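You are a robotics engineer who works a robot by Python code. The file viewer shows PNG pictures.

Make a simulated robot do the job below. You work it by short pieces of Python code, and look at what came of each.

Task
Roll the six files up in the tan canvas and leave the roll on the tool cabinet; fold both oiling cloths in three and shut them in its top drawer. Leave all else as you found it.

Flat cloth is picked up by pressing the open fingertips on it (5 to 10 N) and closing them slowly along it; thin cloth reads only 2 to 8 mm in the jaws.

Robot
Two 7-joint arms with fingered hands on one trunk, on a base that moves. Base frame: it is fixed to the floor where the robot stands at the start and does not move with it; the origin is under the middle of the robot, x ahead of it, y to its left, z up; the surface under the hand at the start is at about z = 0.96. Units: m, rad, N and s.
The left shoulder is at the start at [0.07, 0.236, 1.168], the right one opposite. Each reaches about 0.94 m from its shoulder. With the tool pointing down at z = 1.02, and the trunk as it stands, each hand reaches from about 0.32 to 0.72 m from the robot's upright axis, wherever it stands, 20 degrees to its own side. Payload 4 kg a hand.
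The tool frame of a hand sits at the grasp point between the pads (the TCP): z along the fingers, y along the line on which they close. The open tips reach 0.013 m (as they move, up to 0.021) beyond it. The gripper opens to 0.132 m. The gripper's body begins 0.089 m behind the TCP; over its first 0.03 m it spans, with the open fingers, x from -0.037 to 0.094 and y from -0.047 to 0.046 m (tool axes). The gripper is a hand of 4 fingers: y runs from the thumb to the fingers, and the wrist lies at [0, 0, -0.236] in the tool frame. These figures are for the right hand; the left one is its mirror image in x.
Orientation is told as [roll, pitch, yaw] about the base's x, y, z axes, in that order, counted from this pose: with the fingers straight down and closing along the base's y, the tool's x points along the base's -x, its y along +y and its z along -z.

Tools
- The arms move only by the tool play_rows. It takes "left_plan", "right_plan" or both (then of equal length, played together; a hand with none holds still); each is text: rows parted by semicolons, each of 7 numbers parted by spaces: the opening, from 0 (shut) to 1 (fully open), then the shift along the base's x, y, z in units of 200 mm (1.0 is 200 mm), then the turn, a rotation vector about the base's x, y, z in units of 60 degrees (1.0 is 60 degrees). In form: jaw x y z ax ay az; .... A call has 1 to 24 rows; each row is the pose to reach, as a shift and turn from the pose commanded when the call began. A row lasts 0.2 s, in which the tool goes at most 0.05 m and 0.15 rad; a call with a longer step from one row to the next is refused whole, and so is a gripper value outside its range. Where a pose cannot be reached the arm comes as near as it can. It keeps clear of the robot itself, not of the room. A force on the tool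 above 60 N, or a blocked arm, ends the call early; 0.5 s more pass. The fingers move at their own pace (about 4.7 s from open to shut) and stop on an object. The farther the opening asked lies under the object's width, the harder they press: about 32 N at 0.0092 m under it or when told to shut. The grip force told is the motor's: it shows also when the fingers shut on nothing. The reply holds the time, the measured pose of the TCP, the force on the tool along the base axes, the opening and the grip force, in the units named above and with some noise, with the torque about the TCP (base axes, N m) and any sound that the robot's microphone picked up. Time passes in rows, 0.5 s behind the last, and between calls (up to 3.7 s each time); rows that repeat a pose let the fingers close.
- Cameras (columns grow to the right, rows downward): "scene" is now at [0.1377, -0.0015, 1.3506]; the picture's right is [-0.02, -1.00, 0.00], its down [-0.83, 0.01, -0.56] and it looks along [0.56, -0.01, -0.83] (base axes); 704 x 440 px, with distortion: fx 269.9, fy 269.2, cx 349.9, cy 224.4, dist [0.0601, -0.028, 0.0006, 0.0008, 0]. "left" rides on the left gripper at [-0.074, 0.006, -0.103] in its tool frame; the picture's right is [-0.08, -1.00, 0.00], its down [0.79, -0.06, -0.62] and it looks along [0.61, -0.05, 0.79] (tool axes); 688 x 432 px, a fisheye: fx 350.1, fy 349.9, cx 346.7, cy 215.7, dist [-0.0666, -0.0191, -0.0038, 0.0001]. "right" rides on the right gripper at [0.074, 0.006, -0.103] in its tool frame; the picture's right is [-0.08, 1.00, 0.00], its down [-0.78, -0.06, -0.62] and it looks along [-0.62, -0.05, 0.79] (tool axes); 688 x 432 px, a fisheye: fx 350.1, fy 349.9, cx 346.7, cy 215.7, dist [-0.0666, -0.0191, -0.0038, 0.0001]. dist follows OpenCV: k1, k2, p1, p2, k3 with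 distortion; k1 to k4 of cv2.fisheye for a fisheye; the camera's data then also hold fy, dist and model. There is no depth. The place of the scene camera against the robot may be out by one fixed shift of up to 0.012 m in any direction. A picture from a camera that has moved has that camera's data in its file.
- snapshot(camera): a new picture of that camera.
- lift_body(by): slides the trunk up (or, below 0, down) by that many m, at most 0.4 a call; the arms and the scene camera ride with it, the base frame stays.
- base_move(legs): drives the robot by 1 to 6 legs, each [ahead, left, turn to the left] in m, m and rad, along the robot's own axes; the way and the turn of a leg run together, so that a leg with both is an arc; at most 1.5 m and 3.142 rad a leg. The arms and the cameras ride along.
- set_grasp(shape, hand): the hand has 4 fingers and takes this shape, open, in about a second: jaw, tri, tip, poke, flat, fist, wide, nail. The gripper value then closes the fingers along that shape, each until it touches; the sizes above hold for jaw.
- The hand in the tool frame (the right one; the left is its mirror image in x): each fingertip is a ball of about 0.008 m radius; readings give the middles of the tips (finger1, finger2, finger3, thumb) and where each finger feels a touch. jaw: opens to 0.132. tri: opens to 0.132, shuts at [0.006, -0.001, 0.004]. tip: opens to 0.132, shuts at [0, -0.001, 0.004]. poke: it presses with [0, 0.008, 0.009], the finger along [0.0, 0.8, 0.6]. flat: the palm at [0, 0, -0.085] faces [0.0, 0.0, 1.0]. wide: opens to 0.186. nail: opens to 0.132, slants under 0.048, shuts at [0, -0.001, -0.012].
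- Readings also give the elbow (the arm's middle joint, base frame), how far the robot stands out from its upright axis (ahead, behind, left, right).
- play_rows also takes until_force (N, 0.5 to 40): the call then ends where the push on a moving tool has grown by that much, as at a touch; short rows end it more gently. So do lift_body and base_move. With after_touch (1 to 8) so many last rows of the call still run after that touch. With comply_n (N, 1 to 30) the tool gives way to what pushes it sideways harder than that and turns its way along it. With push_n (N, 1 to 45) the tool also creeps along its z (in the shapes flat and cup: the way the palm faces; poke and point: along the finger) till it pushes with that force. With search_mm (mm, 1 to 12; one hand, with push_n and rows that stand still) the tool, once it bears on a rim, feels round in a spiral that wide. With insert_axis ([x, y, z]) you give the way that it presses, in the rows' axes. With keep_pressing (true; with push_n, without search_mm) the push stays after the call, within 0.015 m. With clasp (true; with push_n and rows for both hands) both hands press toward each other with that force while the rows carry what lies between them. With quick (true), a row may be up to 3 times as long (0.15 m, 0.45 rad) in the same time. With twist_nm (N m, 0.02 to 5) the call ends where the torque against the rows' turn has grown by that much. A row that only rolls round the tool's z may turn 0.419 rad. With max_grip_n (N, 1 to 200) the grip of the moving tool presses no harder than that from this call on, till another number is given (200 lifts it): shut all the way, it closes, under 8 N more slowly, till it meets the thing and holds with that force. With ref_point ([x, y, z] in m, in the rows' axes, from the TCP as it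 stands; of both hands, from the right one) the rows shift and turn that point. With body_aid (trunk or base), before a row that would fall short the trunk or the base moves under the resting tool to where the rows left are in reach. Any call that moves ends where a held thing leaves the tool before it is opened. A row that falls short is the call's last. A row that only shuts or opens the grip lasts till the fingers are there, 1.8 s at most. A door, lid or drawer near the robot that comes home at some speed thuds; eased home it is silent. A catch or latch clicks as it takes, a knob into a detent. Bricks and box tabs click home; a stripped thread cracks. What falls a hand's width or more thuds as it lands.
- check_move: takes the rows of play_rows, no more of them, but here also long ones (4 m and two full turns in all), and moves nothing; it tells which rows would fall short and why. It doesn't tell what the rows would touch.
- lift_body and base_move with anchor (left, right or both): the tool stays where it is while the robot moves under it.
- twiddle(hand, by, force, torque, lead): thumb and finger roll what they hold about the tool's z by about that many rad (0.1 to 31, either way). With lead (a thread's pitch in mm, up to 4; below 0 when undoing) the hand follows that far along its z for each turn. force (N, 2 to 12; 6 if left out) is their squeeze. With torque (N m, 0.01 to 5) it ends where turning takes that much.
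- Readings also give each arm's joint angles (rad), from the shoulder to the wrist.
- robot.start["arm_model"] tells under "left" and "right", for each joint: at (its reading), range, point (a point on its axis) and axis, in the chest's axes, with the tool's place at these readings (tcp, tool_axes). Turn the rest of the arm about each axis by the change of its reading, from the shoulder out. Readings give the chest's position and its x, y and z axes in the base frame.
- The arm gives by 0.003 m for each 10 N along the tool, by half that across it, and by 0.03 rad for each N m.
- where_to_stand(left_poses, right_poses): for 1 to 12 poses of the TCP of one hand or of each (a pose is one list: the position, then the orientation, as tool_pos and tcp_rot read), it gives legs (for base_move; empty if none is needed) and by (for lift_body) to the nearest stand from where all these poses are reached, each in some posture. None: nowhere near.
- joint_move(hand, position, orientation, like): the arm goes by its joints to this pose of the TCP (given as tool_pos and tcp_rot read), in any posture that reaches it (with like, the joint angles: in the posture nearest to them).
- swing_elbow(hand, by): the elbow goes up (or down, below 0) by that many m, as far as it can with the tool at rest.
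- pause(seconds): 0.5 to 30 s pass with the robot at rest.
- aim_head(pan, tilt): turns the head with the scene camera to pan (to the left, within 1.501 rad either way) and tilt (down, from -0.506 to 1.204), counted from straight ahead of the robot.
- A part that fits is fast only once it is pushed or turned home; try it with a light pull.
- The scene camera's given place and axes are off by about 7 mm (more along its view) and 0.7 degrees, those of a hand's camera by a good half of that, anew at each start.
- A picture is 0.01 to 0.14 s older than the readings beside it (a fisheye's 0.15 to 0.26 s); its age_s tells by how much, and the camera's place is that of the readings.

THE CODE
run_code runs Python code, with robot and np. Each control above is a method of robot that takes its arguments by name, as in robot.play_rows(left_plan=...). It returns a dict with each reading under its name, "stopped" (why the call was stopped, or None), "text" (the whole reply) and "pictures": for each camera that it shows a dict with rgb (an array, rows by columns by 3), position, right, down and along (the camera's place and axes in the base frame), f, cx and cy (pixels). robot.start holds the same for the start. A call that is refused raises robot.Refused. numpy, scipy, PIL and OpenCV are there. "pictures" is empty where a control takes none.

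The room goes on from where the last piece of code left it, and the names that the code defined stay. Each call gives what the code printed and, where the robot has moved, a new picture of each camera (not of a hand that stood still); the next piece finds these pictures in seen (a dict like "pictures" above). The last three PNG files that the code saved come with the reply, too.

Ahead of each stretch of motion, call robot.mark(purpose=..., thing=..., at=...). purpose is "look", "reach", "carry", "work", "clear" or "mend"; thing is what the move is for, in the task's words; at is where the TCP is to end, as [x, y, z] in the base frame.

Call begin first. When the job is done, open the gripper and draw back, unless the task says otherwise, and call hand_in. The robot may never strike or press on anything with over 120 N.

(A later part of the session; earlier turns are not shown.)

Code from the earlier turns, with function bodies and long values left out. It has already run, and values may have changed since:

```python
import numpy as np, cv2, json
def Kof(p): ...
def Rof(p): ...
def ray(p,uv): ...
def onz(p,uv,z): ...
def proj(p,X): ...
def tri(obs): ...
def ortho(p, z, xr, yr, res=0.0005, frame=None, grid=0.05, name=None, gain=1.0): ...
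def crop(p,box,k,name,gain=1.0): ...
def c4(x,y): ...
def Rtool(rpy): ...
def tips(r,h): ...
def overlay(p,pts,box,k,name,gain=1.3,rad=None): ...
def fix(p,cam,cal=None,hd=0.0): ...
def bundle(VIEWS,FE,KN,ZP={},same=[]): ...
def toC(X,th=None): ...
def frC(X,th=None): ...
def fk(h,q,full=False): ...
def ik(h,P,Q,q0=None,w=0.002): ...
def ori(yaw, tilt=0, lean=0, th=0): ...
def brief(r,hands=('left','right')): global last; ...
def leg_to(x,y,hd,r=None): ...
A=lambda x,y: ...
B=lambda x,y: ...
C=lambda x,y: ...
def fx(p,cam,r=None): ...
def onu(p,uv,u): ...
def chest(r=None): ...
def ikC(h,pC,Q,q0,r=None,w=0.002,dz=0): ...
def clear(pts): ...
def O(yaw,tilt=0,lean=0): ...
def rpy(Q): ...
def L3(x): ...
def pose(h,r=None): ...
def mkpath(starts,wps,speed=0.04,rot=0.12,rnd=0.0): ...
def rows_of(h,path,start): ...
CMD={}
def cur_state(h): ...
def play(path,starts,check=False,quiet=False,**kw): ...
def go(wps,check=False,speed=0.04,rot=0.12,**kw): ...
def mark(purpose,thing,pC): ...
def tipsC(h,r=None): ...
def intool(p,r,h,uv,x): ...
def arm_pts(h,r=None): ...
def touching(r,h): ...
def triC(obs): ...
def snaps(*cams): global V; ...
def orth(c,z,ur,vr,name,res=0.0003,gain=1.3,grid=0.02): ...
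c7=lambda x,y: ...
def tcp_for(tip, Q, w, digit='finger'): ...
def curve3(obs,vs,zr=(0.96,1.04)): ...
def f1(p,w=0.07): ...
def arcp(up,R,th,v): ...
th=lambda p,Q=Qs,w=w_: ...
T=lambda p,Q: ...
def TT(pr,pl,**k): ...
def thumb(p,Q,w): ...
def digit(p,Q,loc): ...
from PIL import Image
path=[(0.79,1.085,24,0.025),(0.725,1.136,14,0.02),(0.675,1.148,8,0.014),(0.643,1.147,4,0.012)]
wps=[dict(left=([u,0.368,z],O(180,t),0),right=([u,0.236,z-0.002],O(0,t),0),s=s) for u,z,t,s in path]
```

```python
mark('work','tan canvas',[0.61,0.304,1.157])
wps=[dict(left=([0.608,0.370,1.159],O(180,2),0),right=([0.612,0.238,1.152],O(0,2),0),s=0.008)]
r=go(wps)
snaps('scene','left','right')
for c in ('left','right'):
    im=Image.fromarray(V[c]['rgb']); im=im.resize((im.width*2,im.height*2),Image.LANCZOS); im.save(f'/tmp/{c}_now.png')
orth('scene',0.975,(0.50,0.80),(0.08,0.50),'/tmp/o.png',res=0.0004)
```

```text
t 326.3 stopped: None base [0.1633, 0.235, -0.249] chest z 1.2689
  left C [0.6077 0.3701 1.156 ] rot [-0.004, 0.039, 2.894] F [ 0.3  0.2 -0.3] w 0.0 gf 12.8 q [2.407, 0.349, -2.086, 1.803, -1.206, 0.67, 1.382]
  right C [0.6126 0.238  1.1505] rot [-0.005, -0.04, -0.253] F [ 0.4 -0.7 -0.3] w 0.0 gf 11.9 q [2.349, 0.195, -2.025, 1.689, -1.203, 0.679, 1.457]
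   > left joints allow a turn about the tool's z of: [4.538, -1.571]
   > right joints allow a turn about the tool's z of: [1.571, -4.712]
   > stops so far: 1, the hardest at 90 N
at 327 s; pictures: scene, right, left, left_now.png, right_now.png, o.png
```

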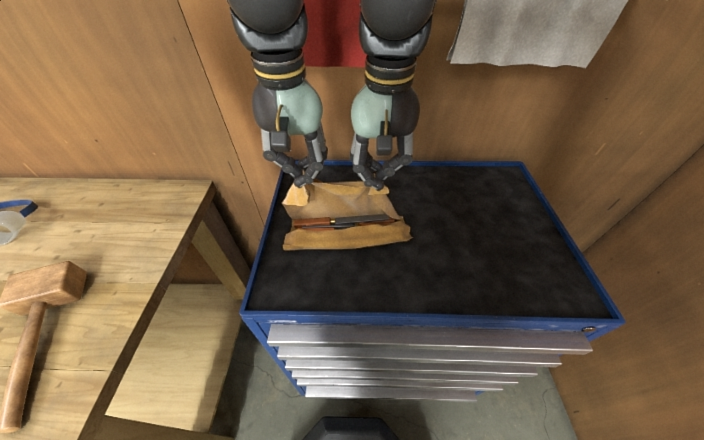

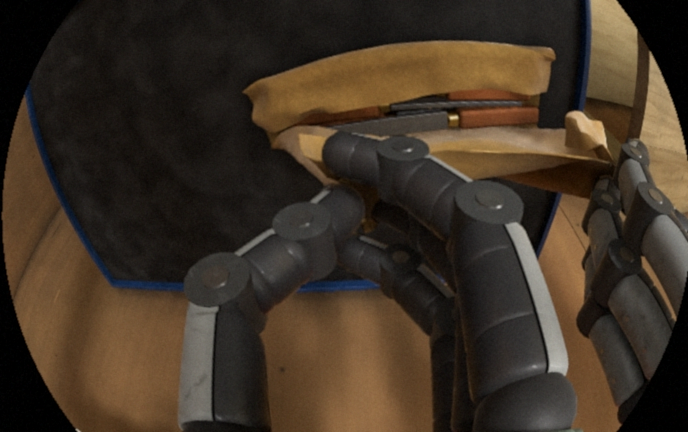

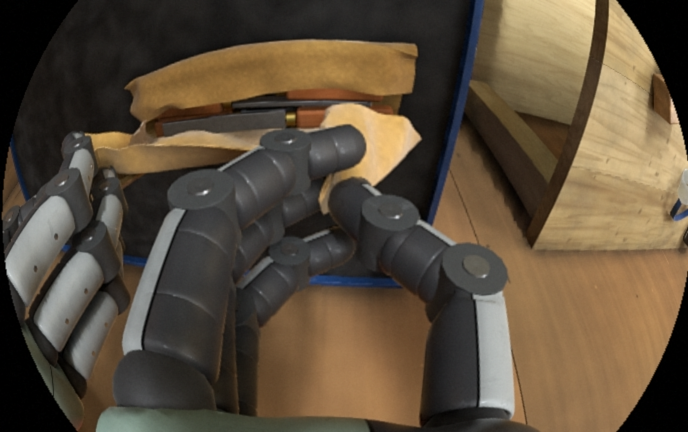

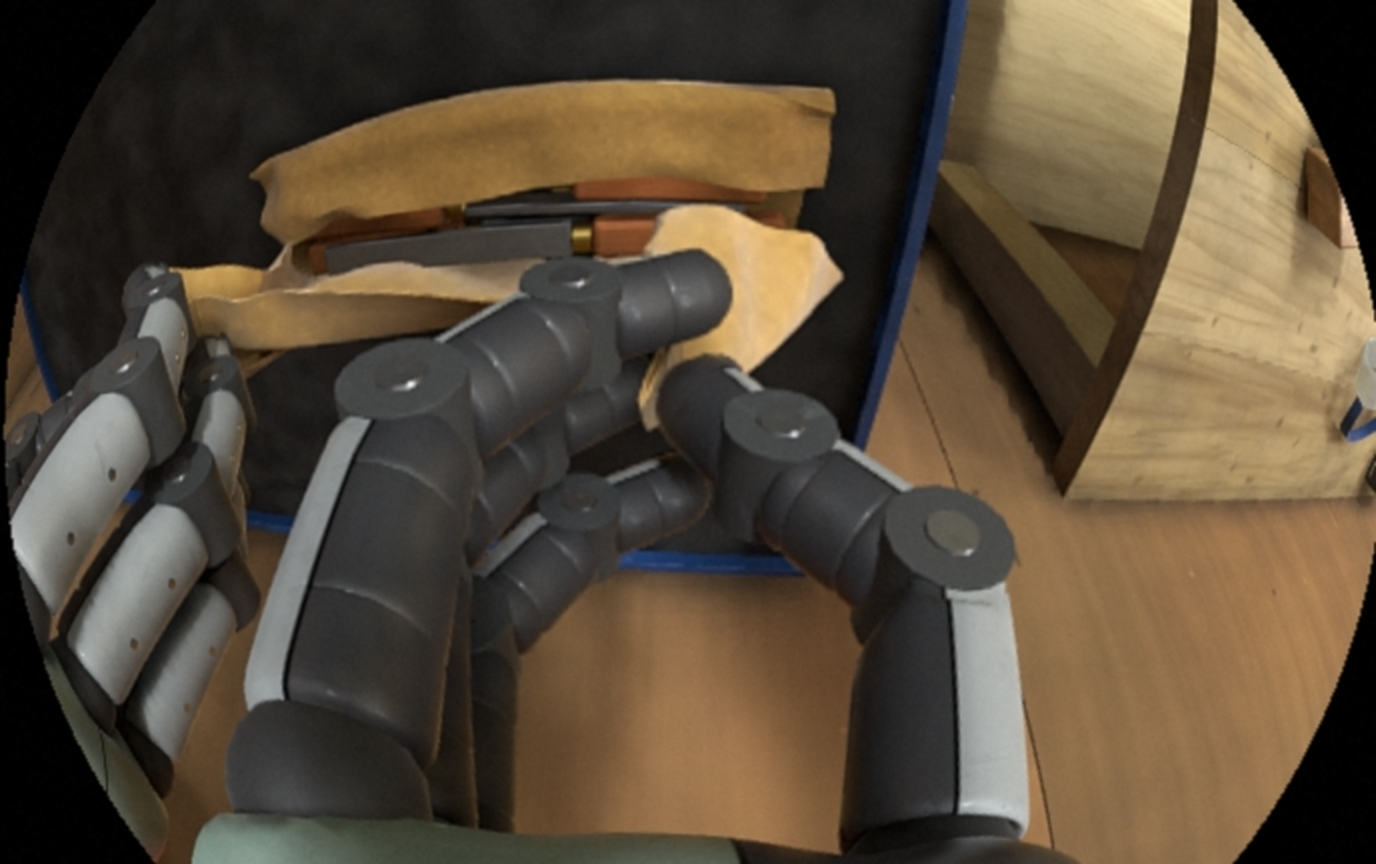

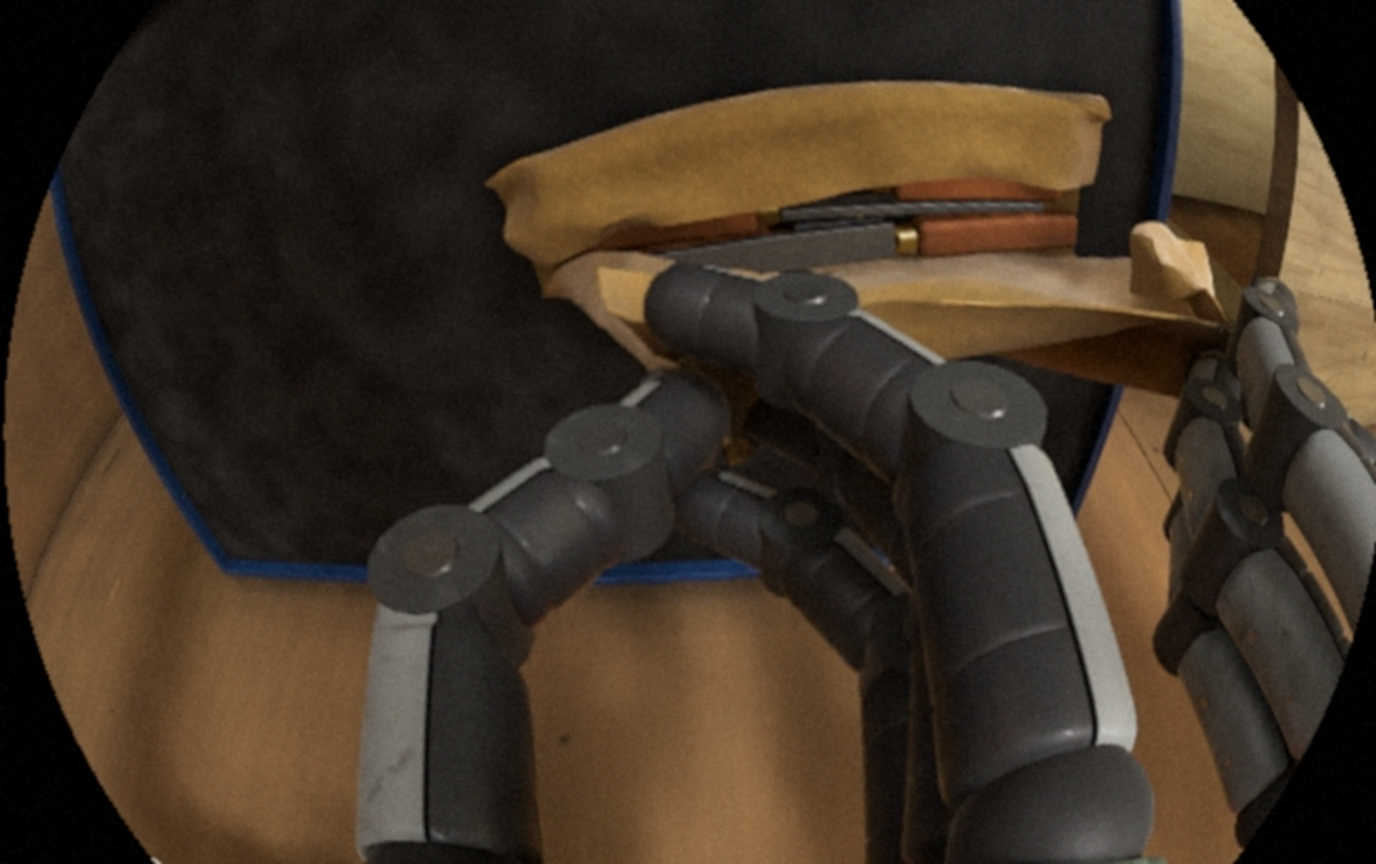

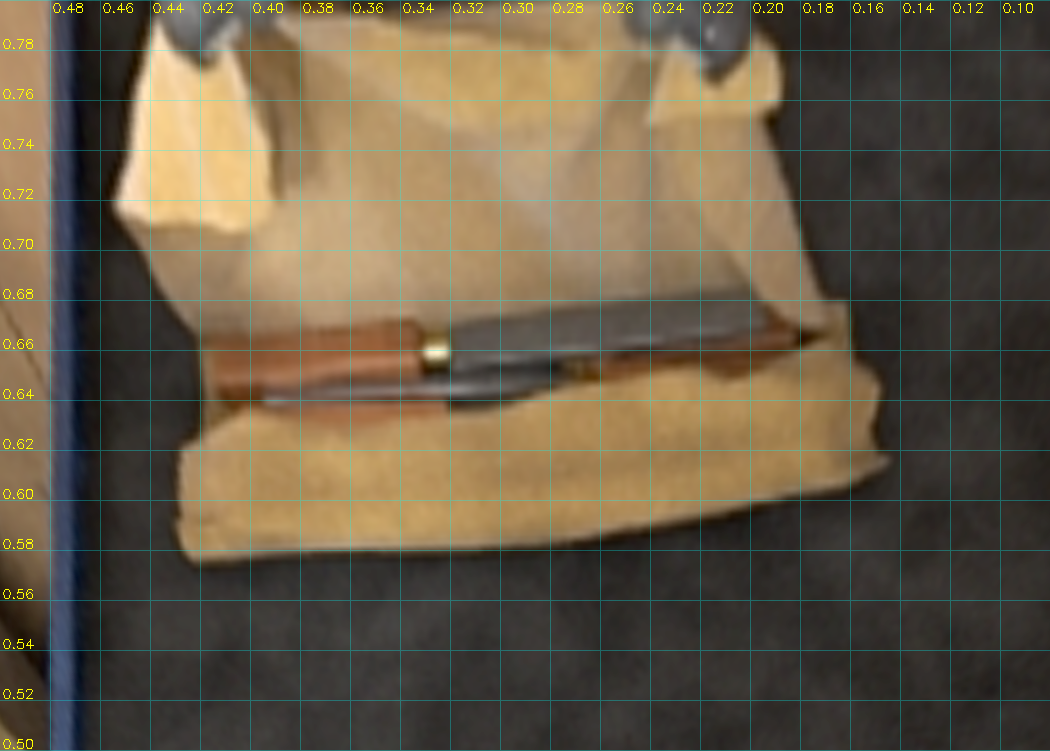

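```python
mark('work','tan canvas',[0.505,0.304,0.976])
wps=[dict(left=([0.558,0.371,1.126],O(180,0),0),right=([0.564,0.239,1.122],O(0,0),0),s=0.02),
     dict(left=([0.516,0.372,1.078],O(180,0),0),right=([0.524,0.240,1.076],O(0,0),0),s=0.02),
     dict(left=([0.496,0.372,1.028],O(180,0),0),right=([0.505,0.240,1.028],O(0,0),0),s=0.02),
     dict(left=([0.498,0.372,0.995],O(180,0),0),right=([0.507,0.240,0.995],O(0,0),0),s=0.014)]
r=go(wps)
snaps('scene','left','right')
crop(V['scene'],(250,200,450,330),7,'/tmp/sc.png',1.2)
print(tipsC('left'));print(tipsC('right'))
```

```text
t 329.7 stopped: None base [0.1633, 0.235, -0.249] chest z 1.2699
  left C [0.4982 0.3725 0.9922] rot [-0.005, -0.002, 2.892] F [0.  0.2 0.4] w 0.0 gf 11.7 q [2.145, 0.419, -2.096, 2.243, -1.051, 0.248, 1.749]
  right C [0.5069 0.2404 0.9931] rot [0.0, -0.002, -0.253] F [ 0.2 -0.5  0. ] w 0.0 gf 11.7 q [2.096, 0.237, -2.016, 2.105, -1.051, 0.283, 1.833]
   > left joints allow a turn about the tool's z of: [4.887, -1.222]
   > right joints allow a turn about the tool's z of: [1.222, -5.061]
   > stops so far: 1, the hardest at 90 N
[[0.4748 0.3721 0.9908]
 [0.4984 0.36   0.9853]
 [0.5217 0.3723 0.9889]
 [0.4976 0.3772 0.9896]]
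[[0.4843 0.2399 0.9904]
 [0.5068 0.2525 0.9862]
 [0.5296 0.2398 0.9904]
 [0.5061 0.2363 0.9916]]
at 330 s; pictures: scene, right, left, sc.png
```

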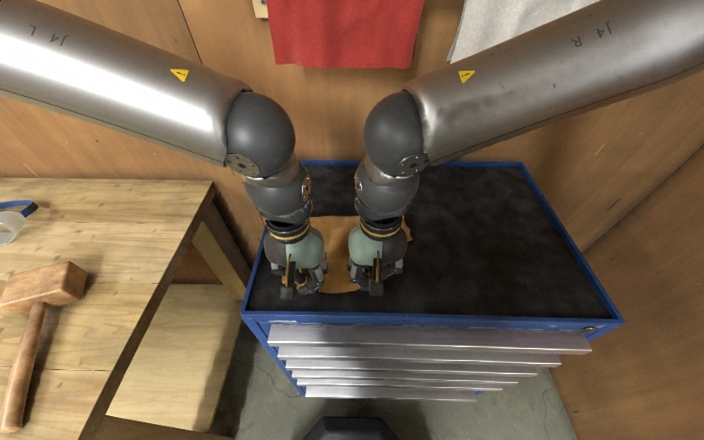

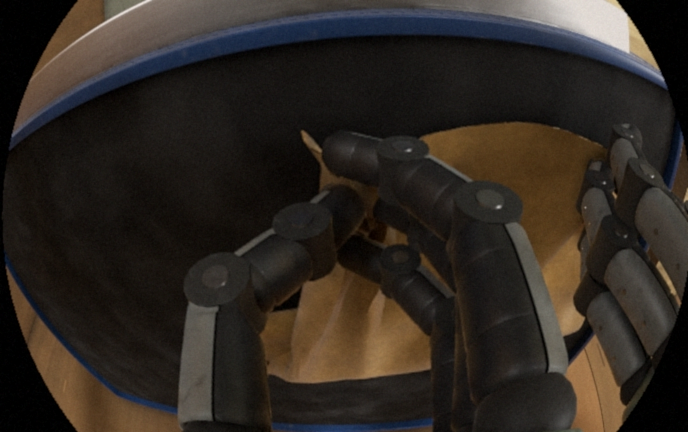

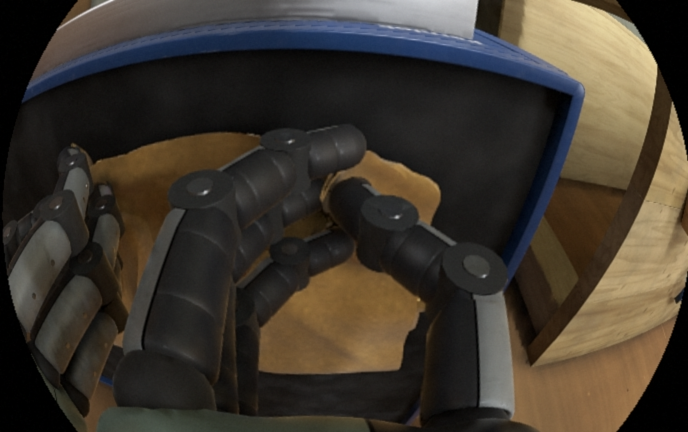

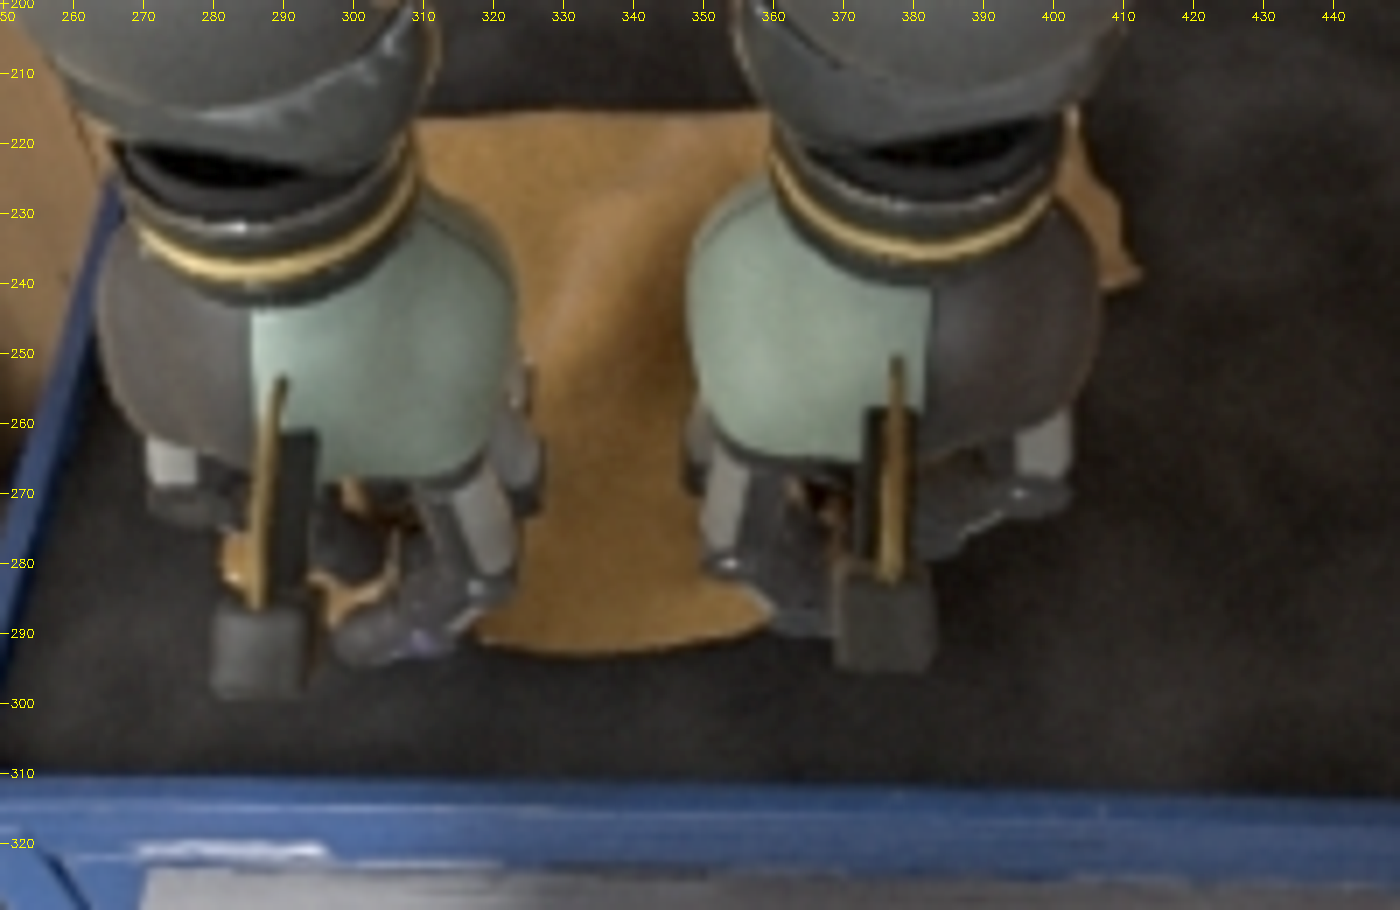

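```python
mark('work','tan canvas',[0.50,0.304,0.975])
r=go([dict(left=([0.499,0.372,0.974],O(180,0),0),right=([0.508,0.240,0.974],O(0,0),0),s=0.005)],until_force=5)
CMD.clear()
print(tipsC('left'));print(tipsC('right'))
```

```text
t 331.4 stopped: stopped in row 5 (left hand): the force on the tool changed by as much as was asked; the commanded pose now lies on the row's line, as far along as the tool got base [0.1633, 0.235, -0.249] chest z 1.2697
  left C [0.4991 0.3727 0.9751] rot [-0.005, -0.002, 2.892] F [ 0.3 -0.1  1.7] w 0.0 gf 11.8 q [2.103, 0.412, -2.112, 2.231, -1.042, 0.202, 1.738]
  right C [0.5081 0.2396 0.9749] rot [0.002, -0.002, -0.253] F [ 0.  -0.4  1.2] w 0.0 gf 11.9 q [2.056, 0.23, -2.037, 2.094, -1.042, 0.239, 1.824]
   > left joints allow a turn about the tool's z of: [4.712, -1.222]
   > right joints allow a turn about the tool's z of: [1.222, -5.061]
   > stops so far: 1, the hardest at 90 N
   > stopped in row 5 (left hand): the force on the tool changed by as much as was asked; the commanded pose now lies on the row's line, as far along as the tool got
[[0.4757 0.3723 0.9737]
 [0.4993 0.3602 0.9682]
 [0.5226 0.3725 0.9718]
 [0.4985 0.3774 0.9725]]
[[0.4855 0.2391 0.9722]
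 [0.5081 0.2517 0.968 ]
 [0.5308 0.239  0.9722]
 [0.5085 0.2354 0.9732]]
at 331 s; pictures: scene, right, left
```

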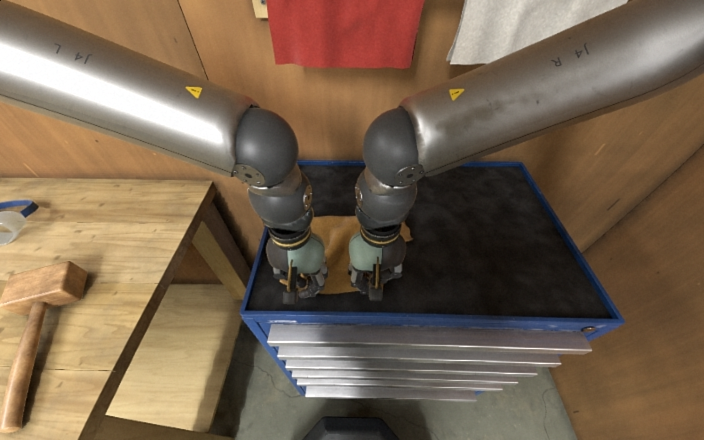

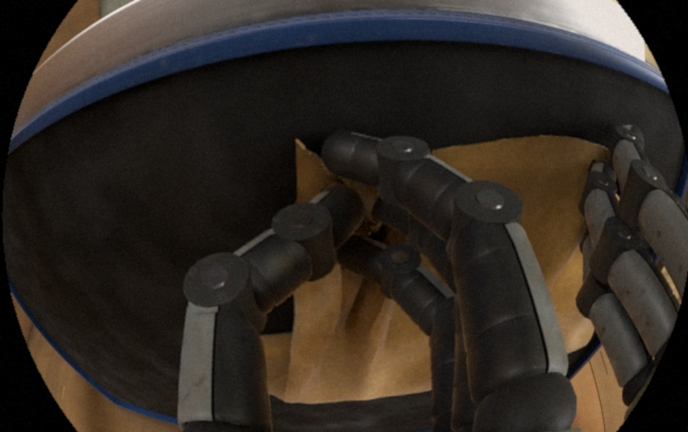

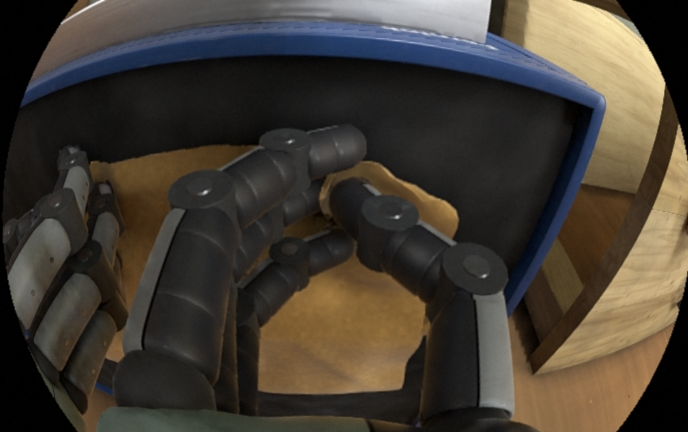

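```python
mark('work','tan canvas',[0.50,0.304,0.975])
pl,_=pose('left');pr,_=pose('right')
r=go([dict(left=(pl,O(180,0),0.006),right=(pr,O(0,0),0.006),n=2),
      dict(left=(pl+[0,0.022,0],O(180,0),0.042),right=(pr+[0,-0.028,0],O(0,0),0.052),n=10),
      dict(left=(pl+[0,0.022,0],O(180,0),0.042),right=(pr+[0,-0.028,0],O(0,0),0.052),n=1)],push_n=4)
CMD.clear()
print(tipsC('left'));print(tipsC('right'))
```

```text
t 334.5 stopped: None base [0.1633, 0.235, -0.249] chest z 1.2698
  left C [0.4993 0.3944 0.9748] rot [0.002, 0.003, 2.892] F [ 0.3 -0.   0.5] w 0.0415 gf 0.0 q [2.114, 0.482, -2.136, 2.262, -1.049, 0.183, 1.693]
  right C [0.5086 0.2124 0.9749] rot [-0.009, -0.002, -0.253] F [ 0.1 -0.8  0.2] w 0.049 gf 0.0 q [2.066, 0.297, -2.059, 2.138, -1.054, 0.227, 1.787]
   > left joints allow a turn about the tool's z of: [4.712, -1.222]
   > right joints allow a turn about the tool's z of: [1.222, -4.887]
   > stops so far: 1, the hardest at 90 N
[[0.476  0.3652 0.9701]
 [0.4988 0.3645 0.9691]
 [0.5218 0.3663 0.9704]
 [0.4994 0.4251 0.9706]]
[[0.4861 0.2452 0.9691]
 [0.5093 0.2458 0.9695]
 [0.5326 0.2448 0.9694]
 [0.5078 0.1769 0.9719]]
at 334 s; pictures: scene, right, left
```

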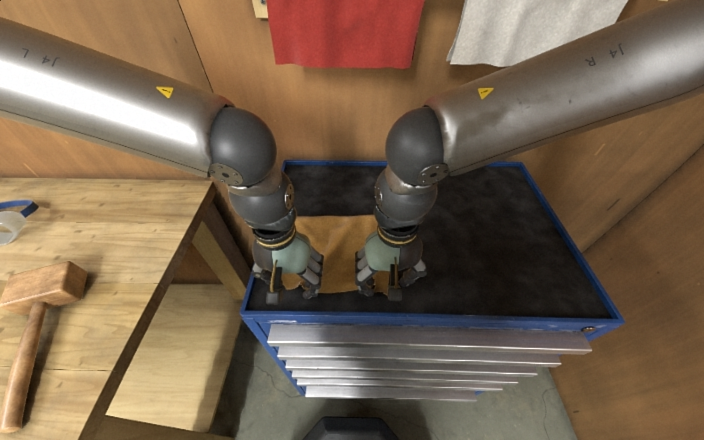

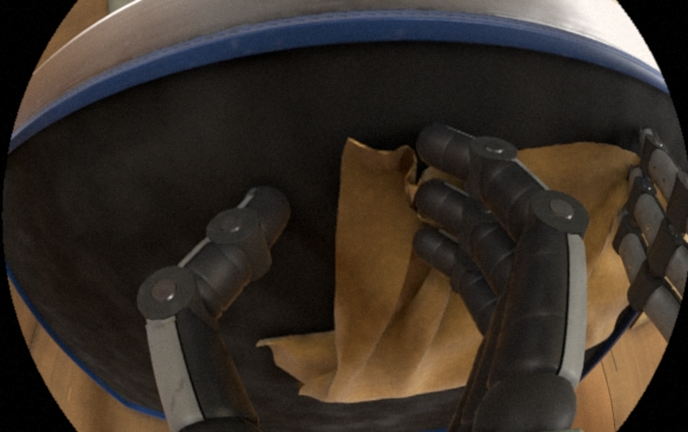

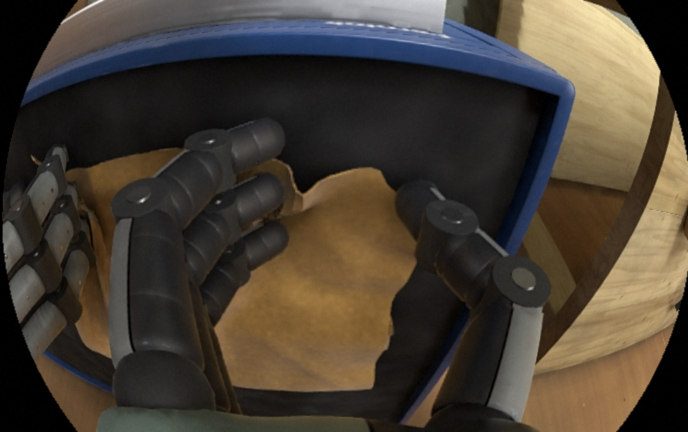

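```python
snaps('scene','left','right')
orth('right',0.968,(0.45,0.72),(0.10,0.34),'/tmp/or.png',res=0.00027)
orth('left',0.968,(0.45,0.72),(0.26,0.50),'/tmp/ol.png',res=0.00027)
crop(V['right'],(220,100,560,420),4,'/tmp/cr.png',1.4)
```

```text
at 334 s; pictures: or.png, ol.png, cr.png
```

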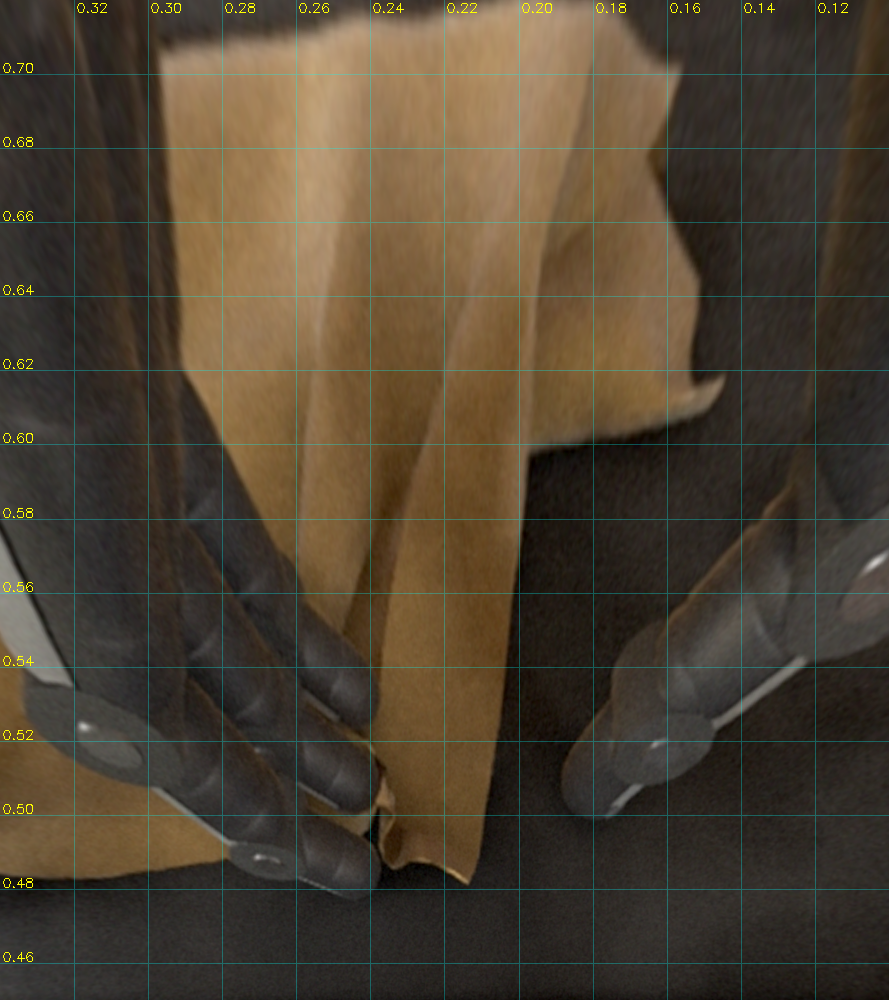

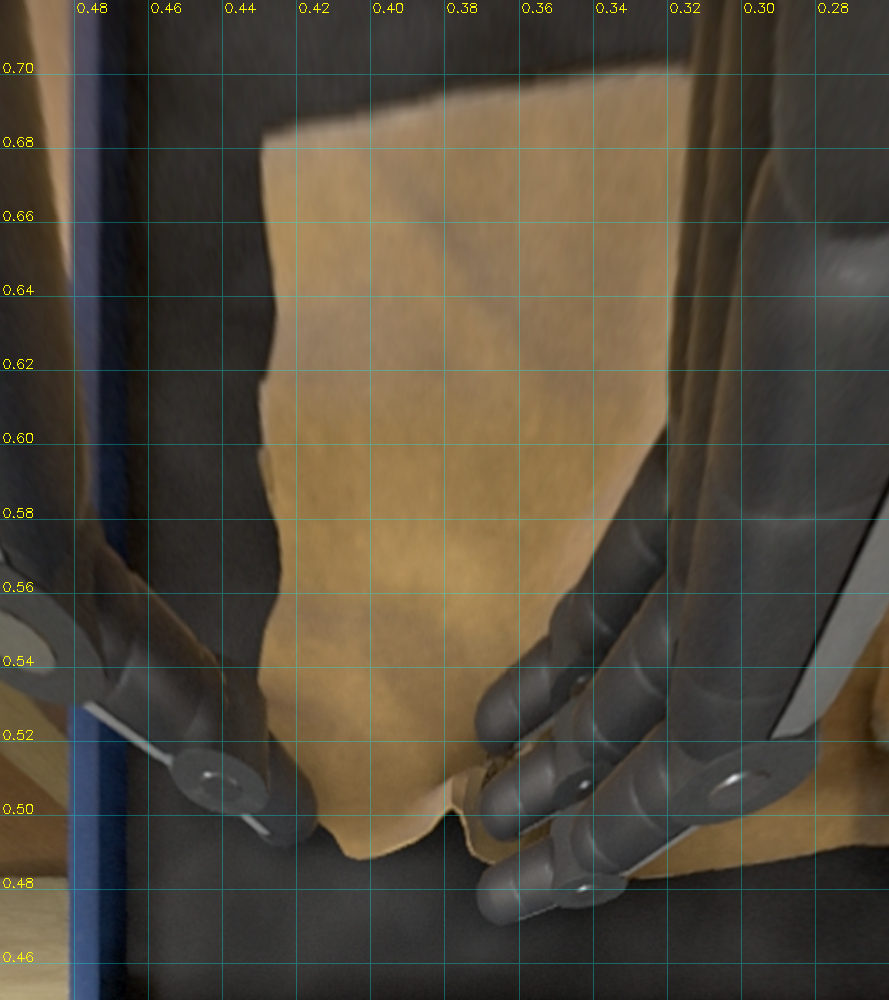

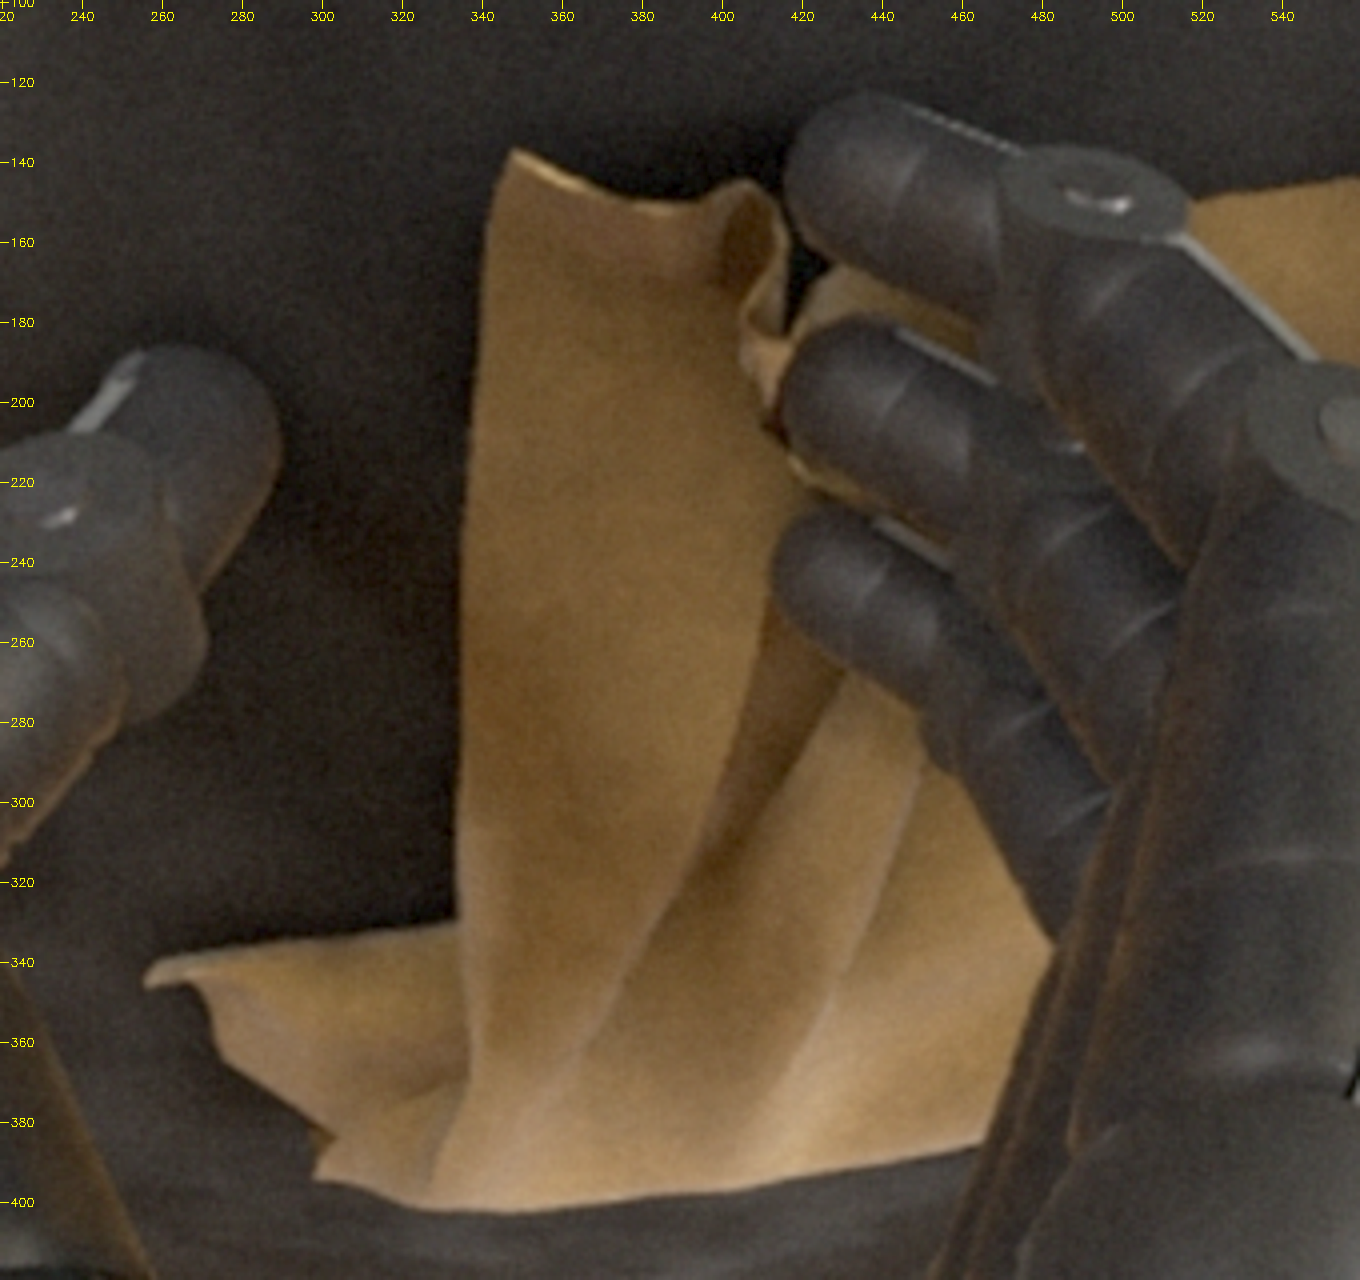

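```python
mark('work','tan canvas',[0.525,0.14,0.98])
Q=O(0,0,-8); w=0.05
def fT(p): return tcp_for(np.array(p),Q,w,'finger')
pr,_=pose('right')
r=go([dict(right=(pr+[0.003,0.002,0.024],O(0,0,-3),w),s=0.014),
      dict(right=(fT([0.522,0.222,0.994]),Q,w),s=0.014),
      dict(right=(fT([0.525,0.217,0.978]),Q,w),s=0.012)],quiet=True)
r=go([dict(right=(fT([0.525,0.217,0.967]),Q,w),s=0.005)],until_force=4)
CMD.clear()
print(tipsC('right'))
```

```text
t 337.4 stopped: stopped in row 3 (right hand): the force on the tool changed by as much as was asked; the commanded pose now lies on the row's line, as far along as the tool got base [0.1633, 0.235, -0.249] chest z 1.2708
  right C [0.5247 0.1845 0.9778] rot [-0.133, 0.002, -0.244] F [ 0.2 -0.8  0.7] w 0.0493 gf 0.1 q [2.093, 0.244, -2.105, 2.073, -1.127, 0.288, 1.728]
   > right joints allow a turn about the tool's z of: [1.222, -4.887]
   > stops so far: 1, the hardest at 90 N
   > stopped in row 3 (right hand): the force on the tool changed by as much as was asked; the commanded pose now lies on the row's line, as far along as the tool got
[[0.5019 0.2161 0.968 ]
 [0.5247 0.2166 0.9688]
 [0.5484 0.2162 0.9682]
 [0.5242 0.1489 0.9792]]
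at 337 s; pictures: scene, right
```

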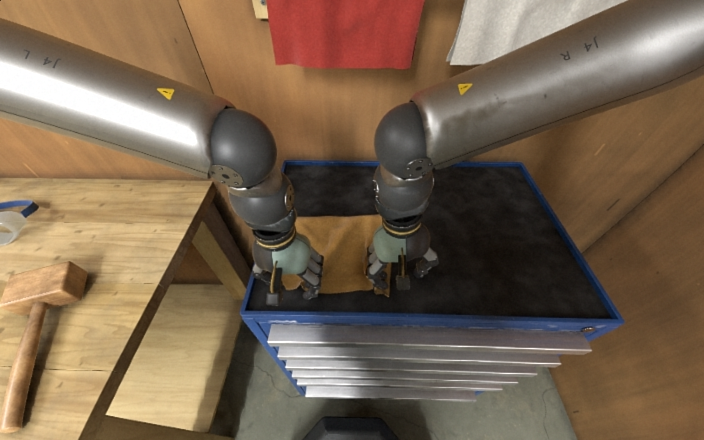

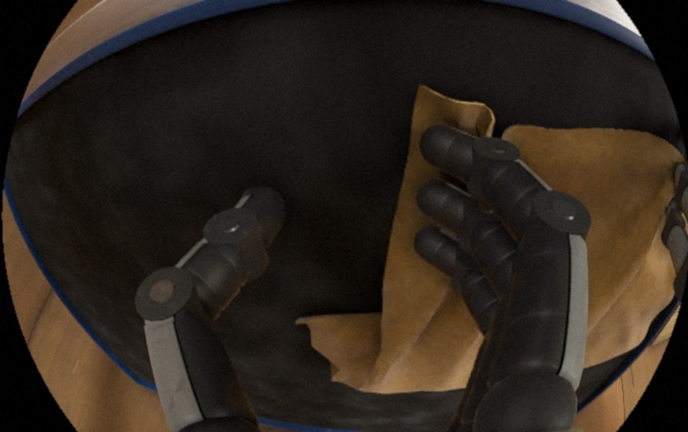

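```python
pl,_=pose('left');pr,_=pose('right')
r=go([dict(left=(pl,O(180,0),0.042),right=(pr,Q,w),n=4),
      dict(left=(pl,O(180,0),0.042),right=(pr+[-0.002,-0.052,0],Q,w),n=7),
      dict(left=(pl,O(180,0),0.042),right=(pr+[-0.002,-0.052,0],Q,w),n=1)],push_n=5)
CMD.clear()
snaps('right','scene')
orth('right',0.968,(0.45,0.72),(0.08,0.34),'/tmp/or.png',res=0.00027)
```

```text
t 340.3 stopped: None base [0.1633, 0.235, -0.249] chest z 1.2708
  left C [0.4988 0.3938 0.9732] rot [0.005, 0.004, 2.892] F [ 0.  -0.5  4.8] w 0.0418 gf 0.1 q [2.107, 0.483, -2.138, 2.262, -1.045, 0.175, 1.691]
  right C [0.5221 0.1325 0.9775] rot [-0.138, 0.003, -0.255] F [ 0.1 -0.3  2.2] w 0.0499 gf 0.1 q [2.114, 0.38, -2.154, 2.152, -1.143, 0.248, 1.663]
   > left_touch: [-, -, -, [-0.0061, -0.0337, 0.0147]]
   > left joints allow a turn about the tool's z of: [4.712, -1.396]
   > right joints allow a turn about the tool's z of: [1.396, -4.712]
   > stops so far: 1, the hardest at 90 N
at 340 s; pictures: scene, right, or.png
```

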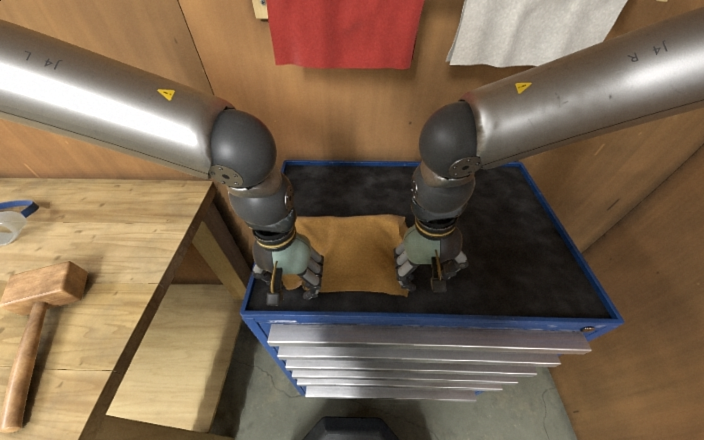

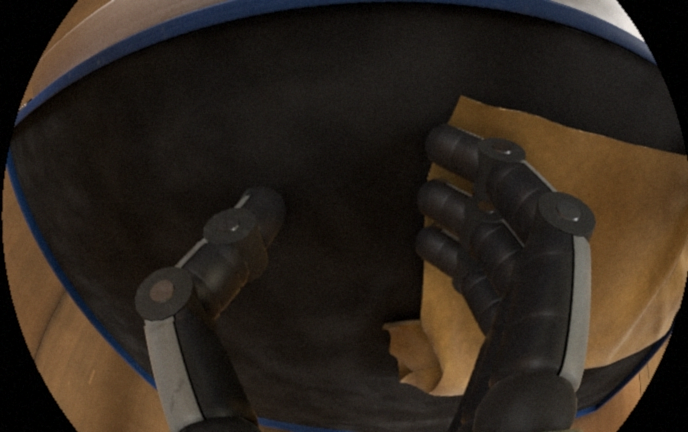

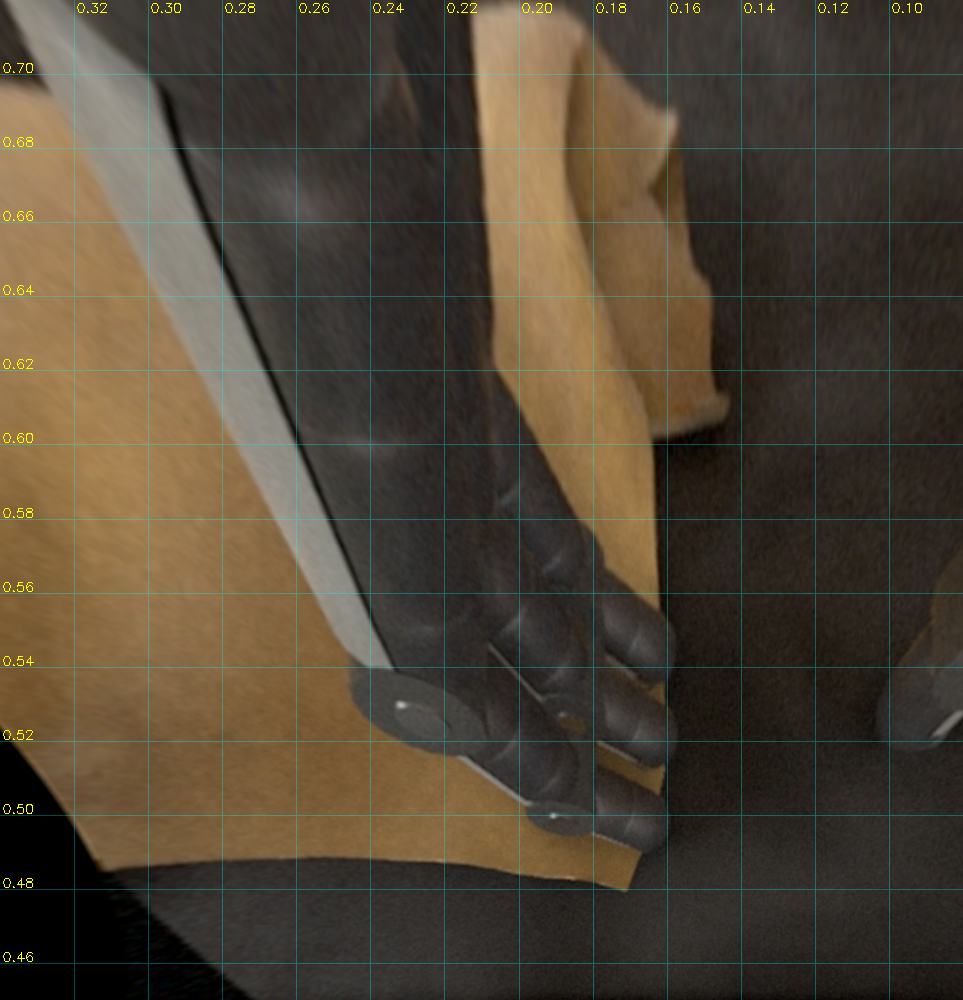

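```python
mark('reach','tan canvas',[0.565,0.295,1.07])
pl,_=pose('left');pr,_=pose('right')
wps=[dict(left=(pl+[0.004,0,0.025],O(180,2),0.044),right=(pr+[0.003,0,0.025],O(0,2,-6),0.048),s=0.015),
     dict(left=([0.535,0.39,1.055],O(135,10),0.046),right=([0.545,0.17,1.055],O(45,10),0.046)),
     dict(left=([0.565,0.372,1.075],O(90,18),0.046),right=([0.572,0.228,1.075],O(90,18),0.046))]
print(go(wps,check=True)['text'][:200])
r=go(wps)
snaps('scene','left','right')
for c in ('left','right'):
    im=Image.fromarray(V[c]['rgb']); im=im.resize((im.width*2,im.height*2),Image.LANCZOS); im.save(f'/tmp/{c}_now.png')
orth('scene',0.975,(0.45,0.75),(0.08,0.50),'/tmp/o.png',res=0.0004)
```

```text
16 rows; every row is in reach
left fingertips at the last pose, as now bent (base frame): [[0.62, 0.25, 1.059], [0.614, 0.228, 1.059], [0.61, 0.205, 1.059], [0.668, 0.214, 1.079]]
right fingertips at the last pose, as now bent (base frame): [[0.578, 0.064, 1.06], [0.582, 0.087, 1.059], [0.587, 0.109, 1.059], [0.645, 0.071, 1.082]]
every row is in reach
left fingertips at the last pose, as now bent (base frame): [[0.62, 0.25, 1.059], [0.614, 0.228, 1.059], [0.61, 0.205, 1.059], [0.668, 0.214, 1.079]]
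right fingertips at the last
t 344.1 stopped: None base [0.1633, 0.235, -0.249] chest z 1.2708
  left C [0.5656 0.3726 1.0736] rot [-0.321, -0.007, 1.321] F [0.5 0.3 0.3] w 0.045 gf 0.0 q [2.379, 0.407, -2.105, 2.271, -1.051, 0.14, 0.206]
  right C [0.5724 0.2283 1.0743] rot [-0.316, 0.002, 1.321] F [ 0.2 -0.8  0.3] w 0.0468 gf 0.2 q [2.349, 0.25, -2.056, 2.155, -1.033, 0.183, 0.276]
   > left joints allow a turn about the tool's z of: [3.316, -2.793]
   > right joints allow a turn about the tool's z of: [2.793, -3.316]
   > stops so far: 1, the hardest at 90 N
at 344 s; pictures: scene, right, left, left_now.png, right_now.png, o.png
```

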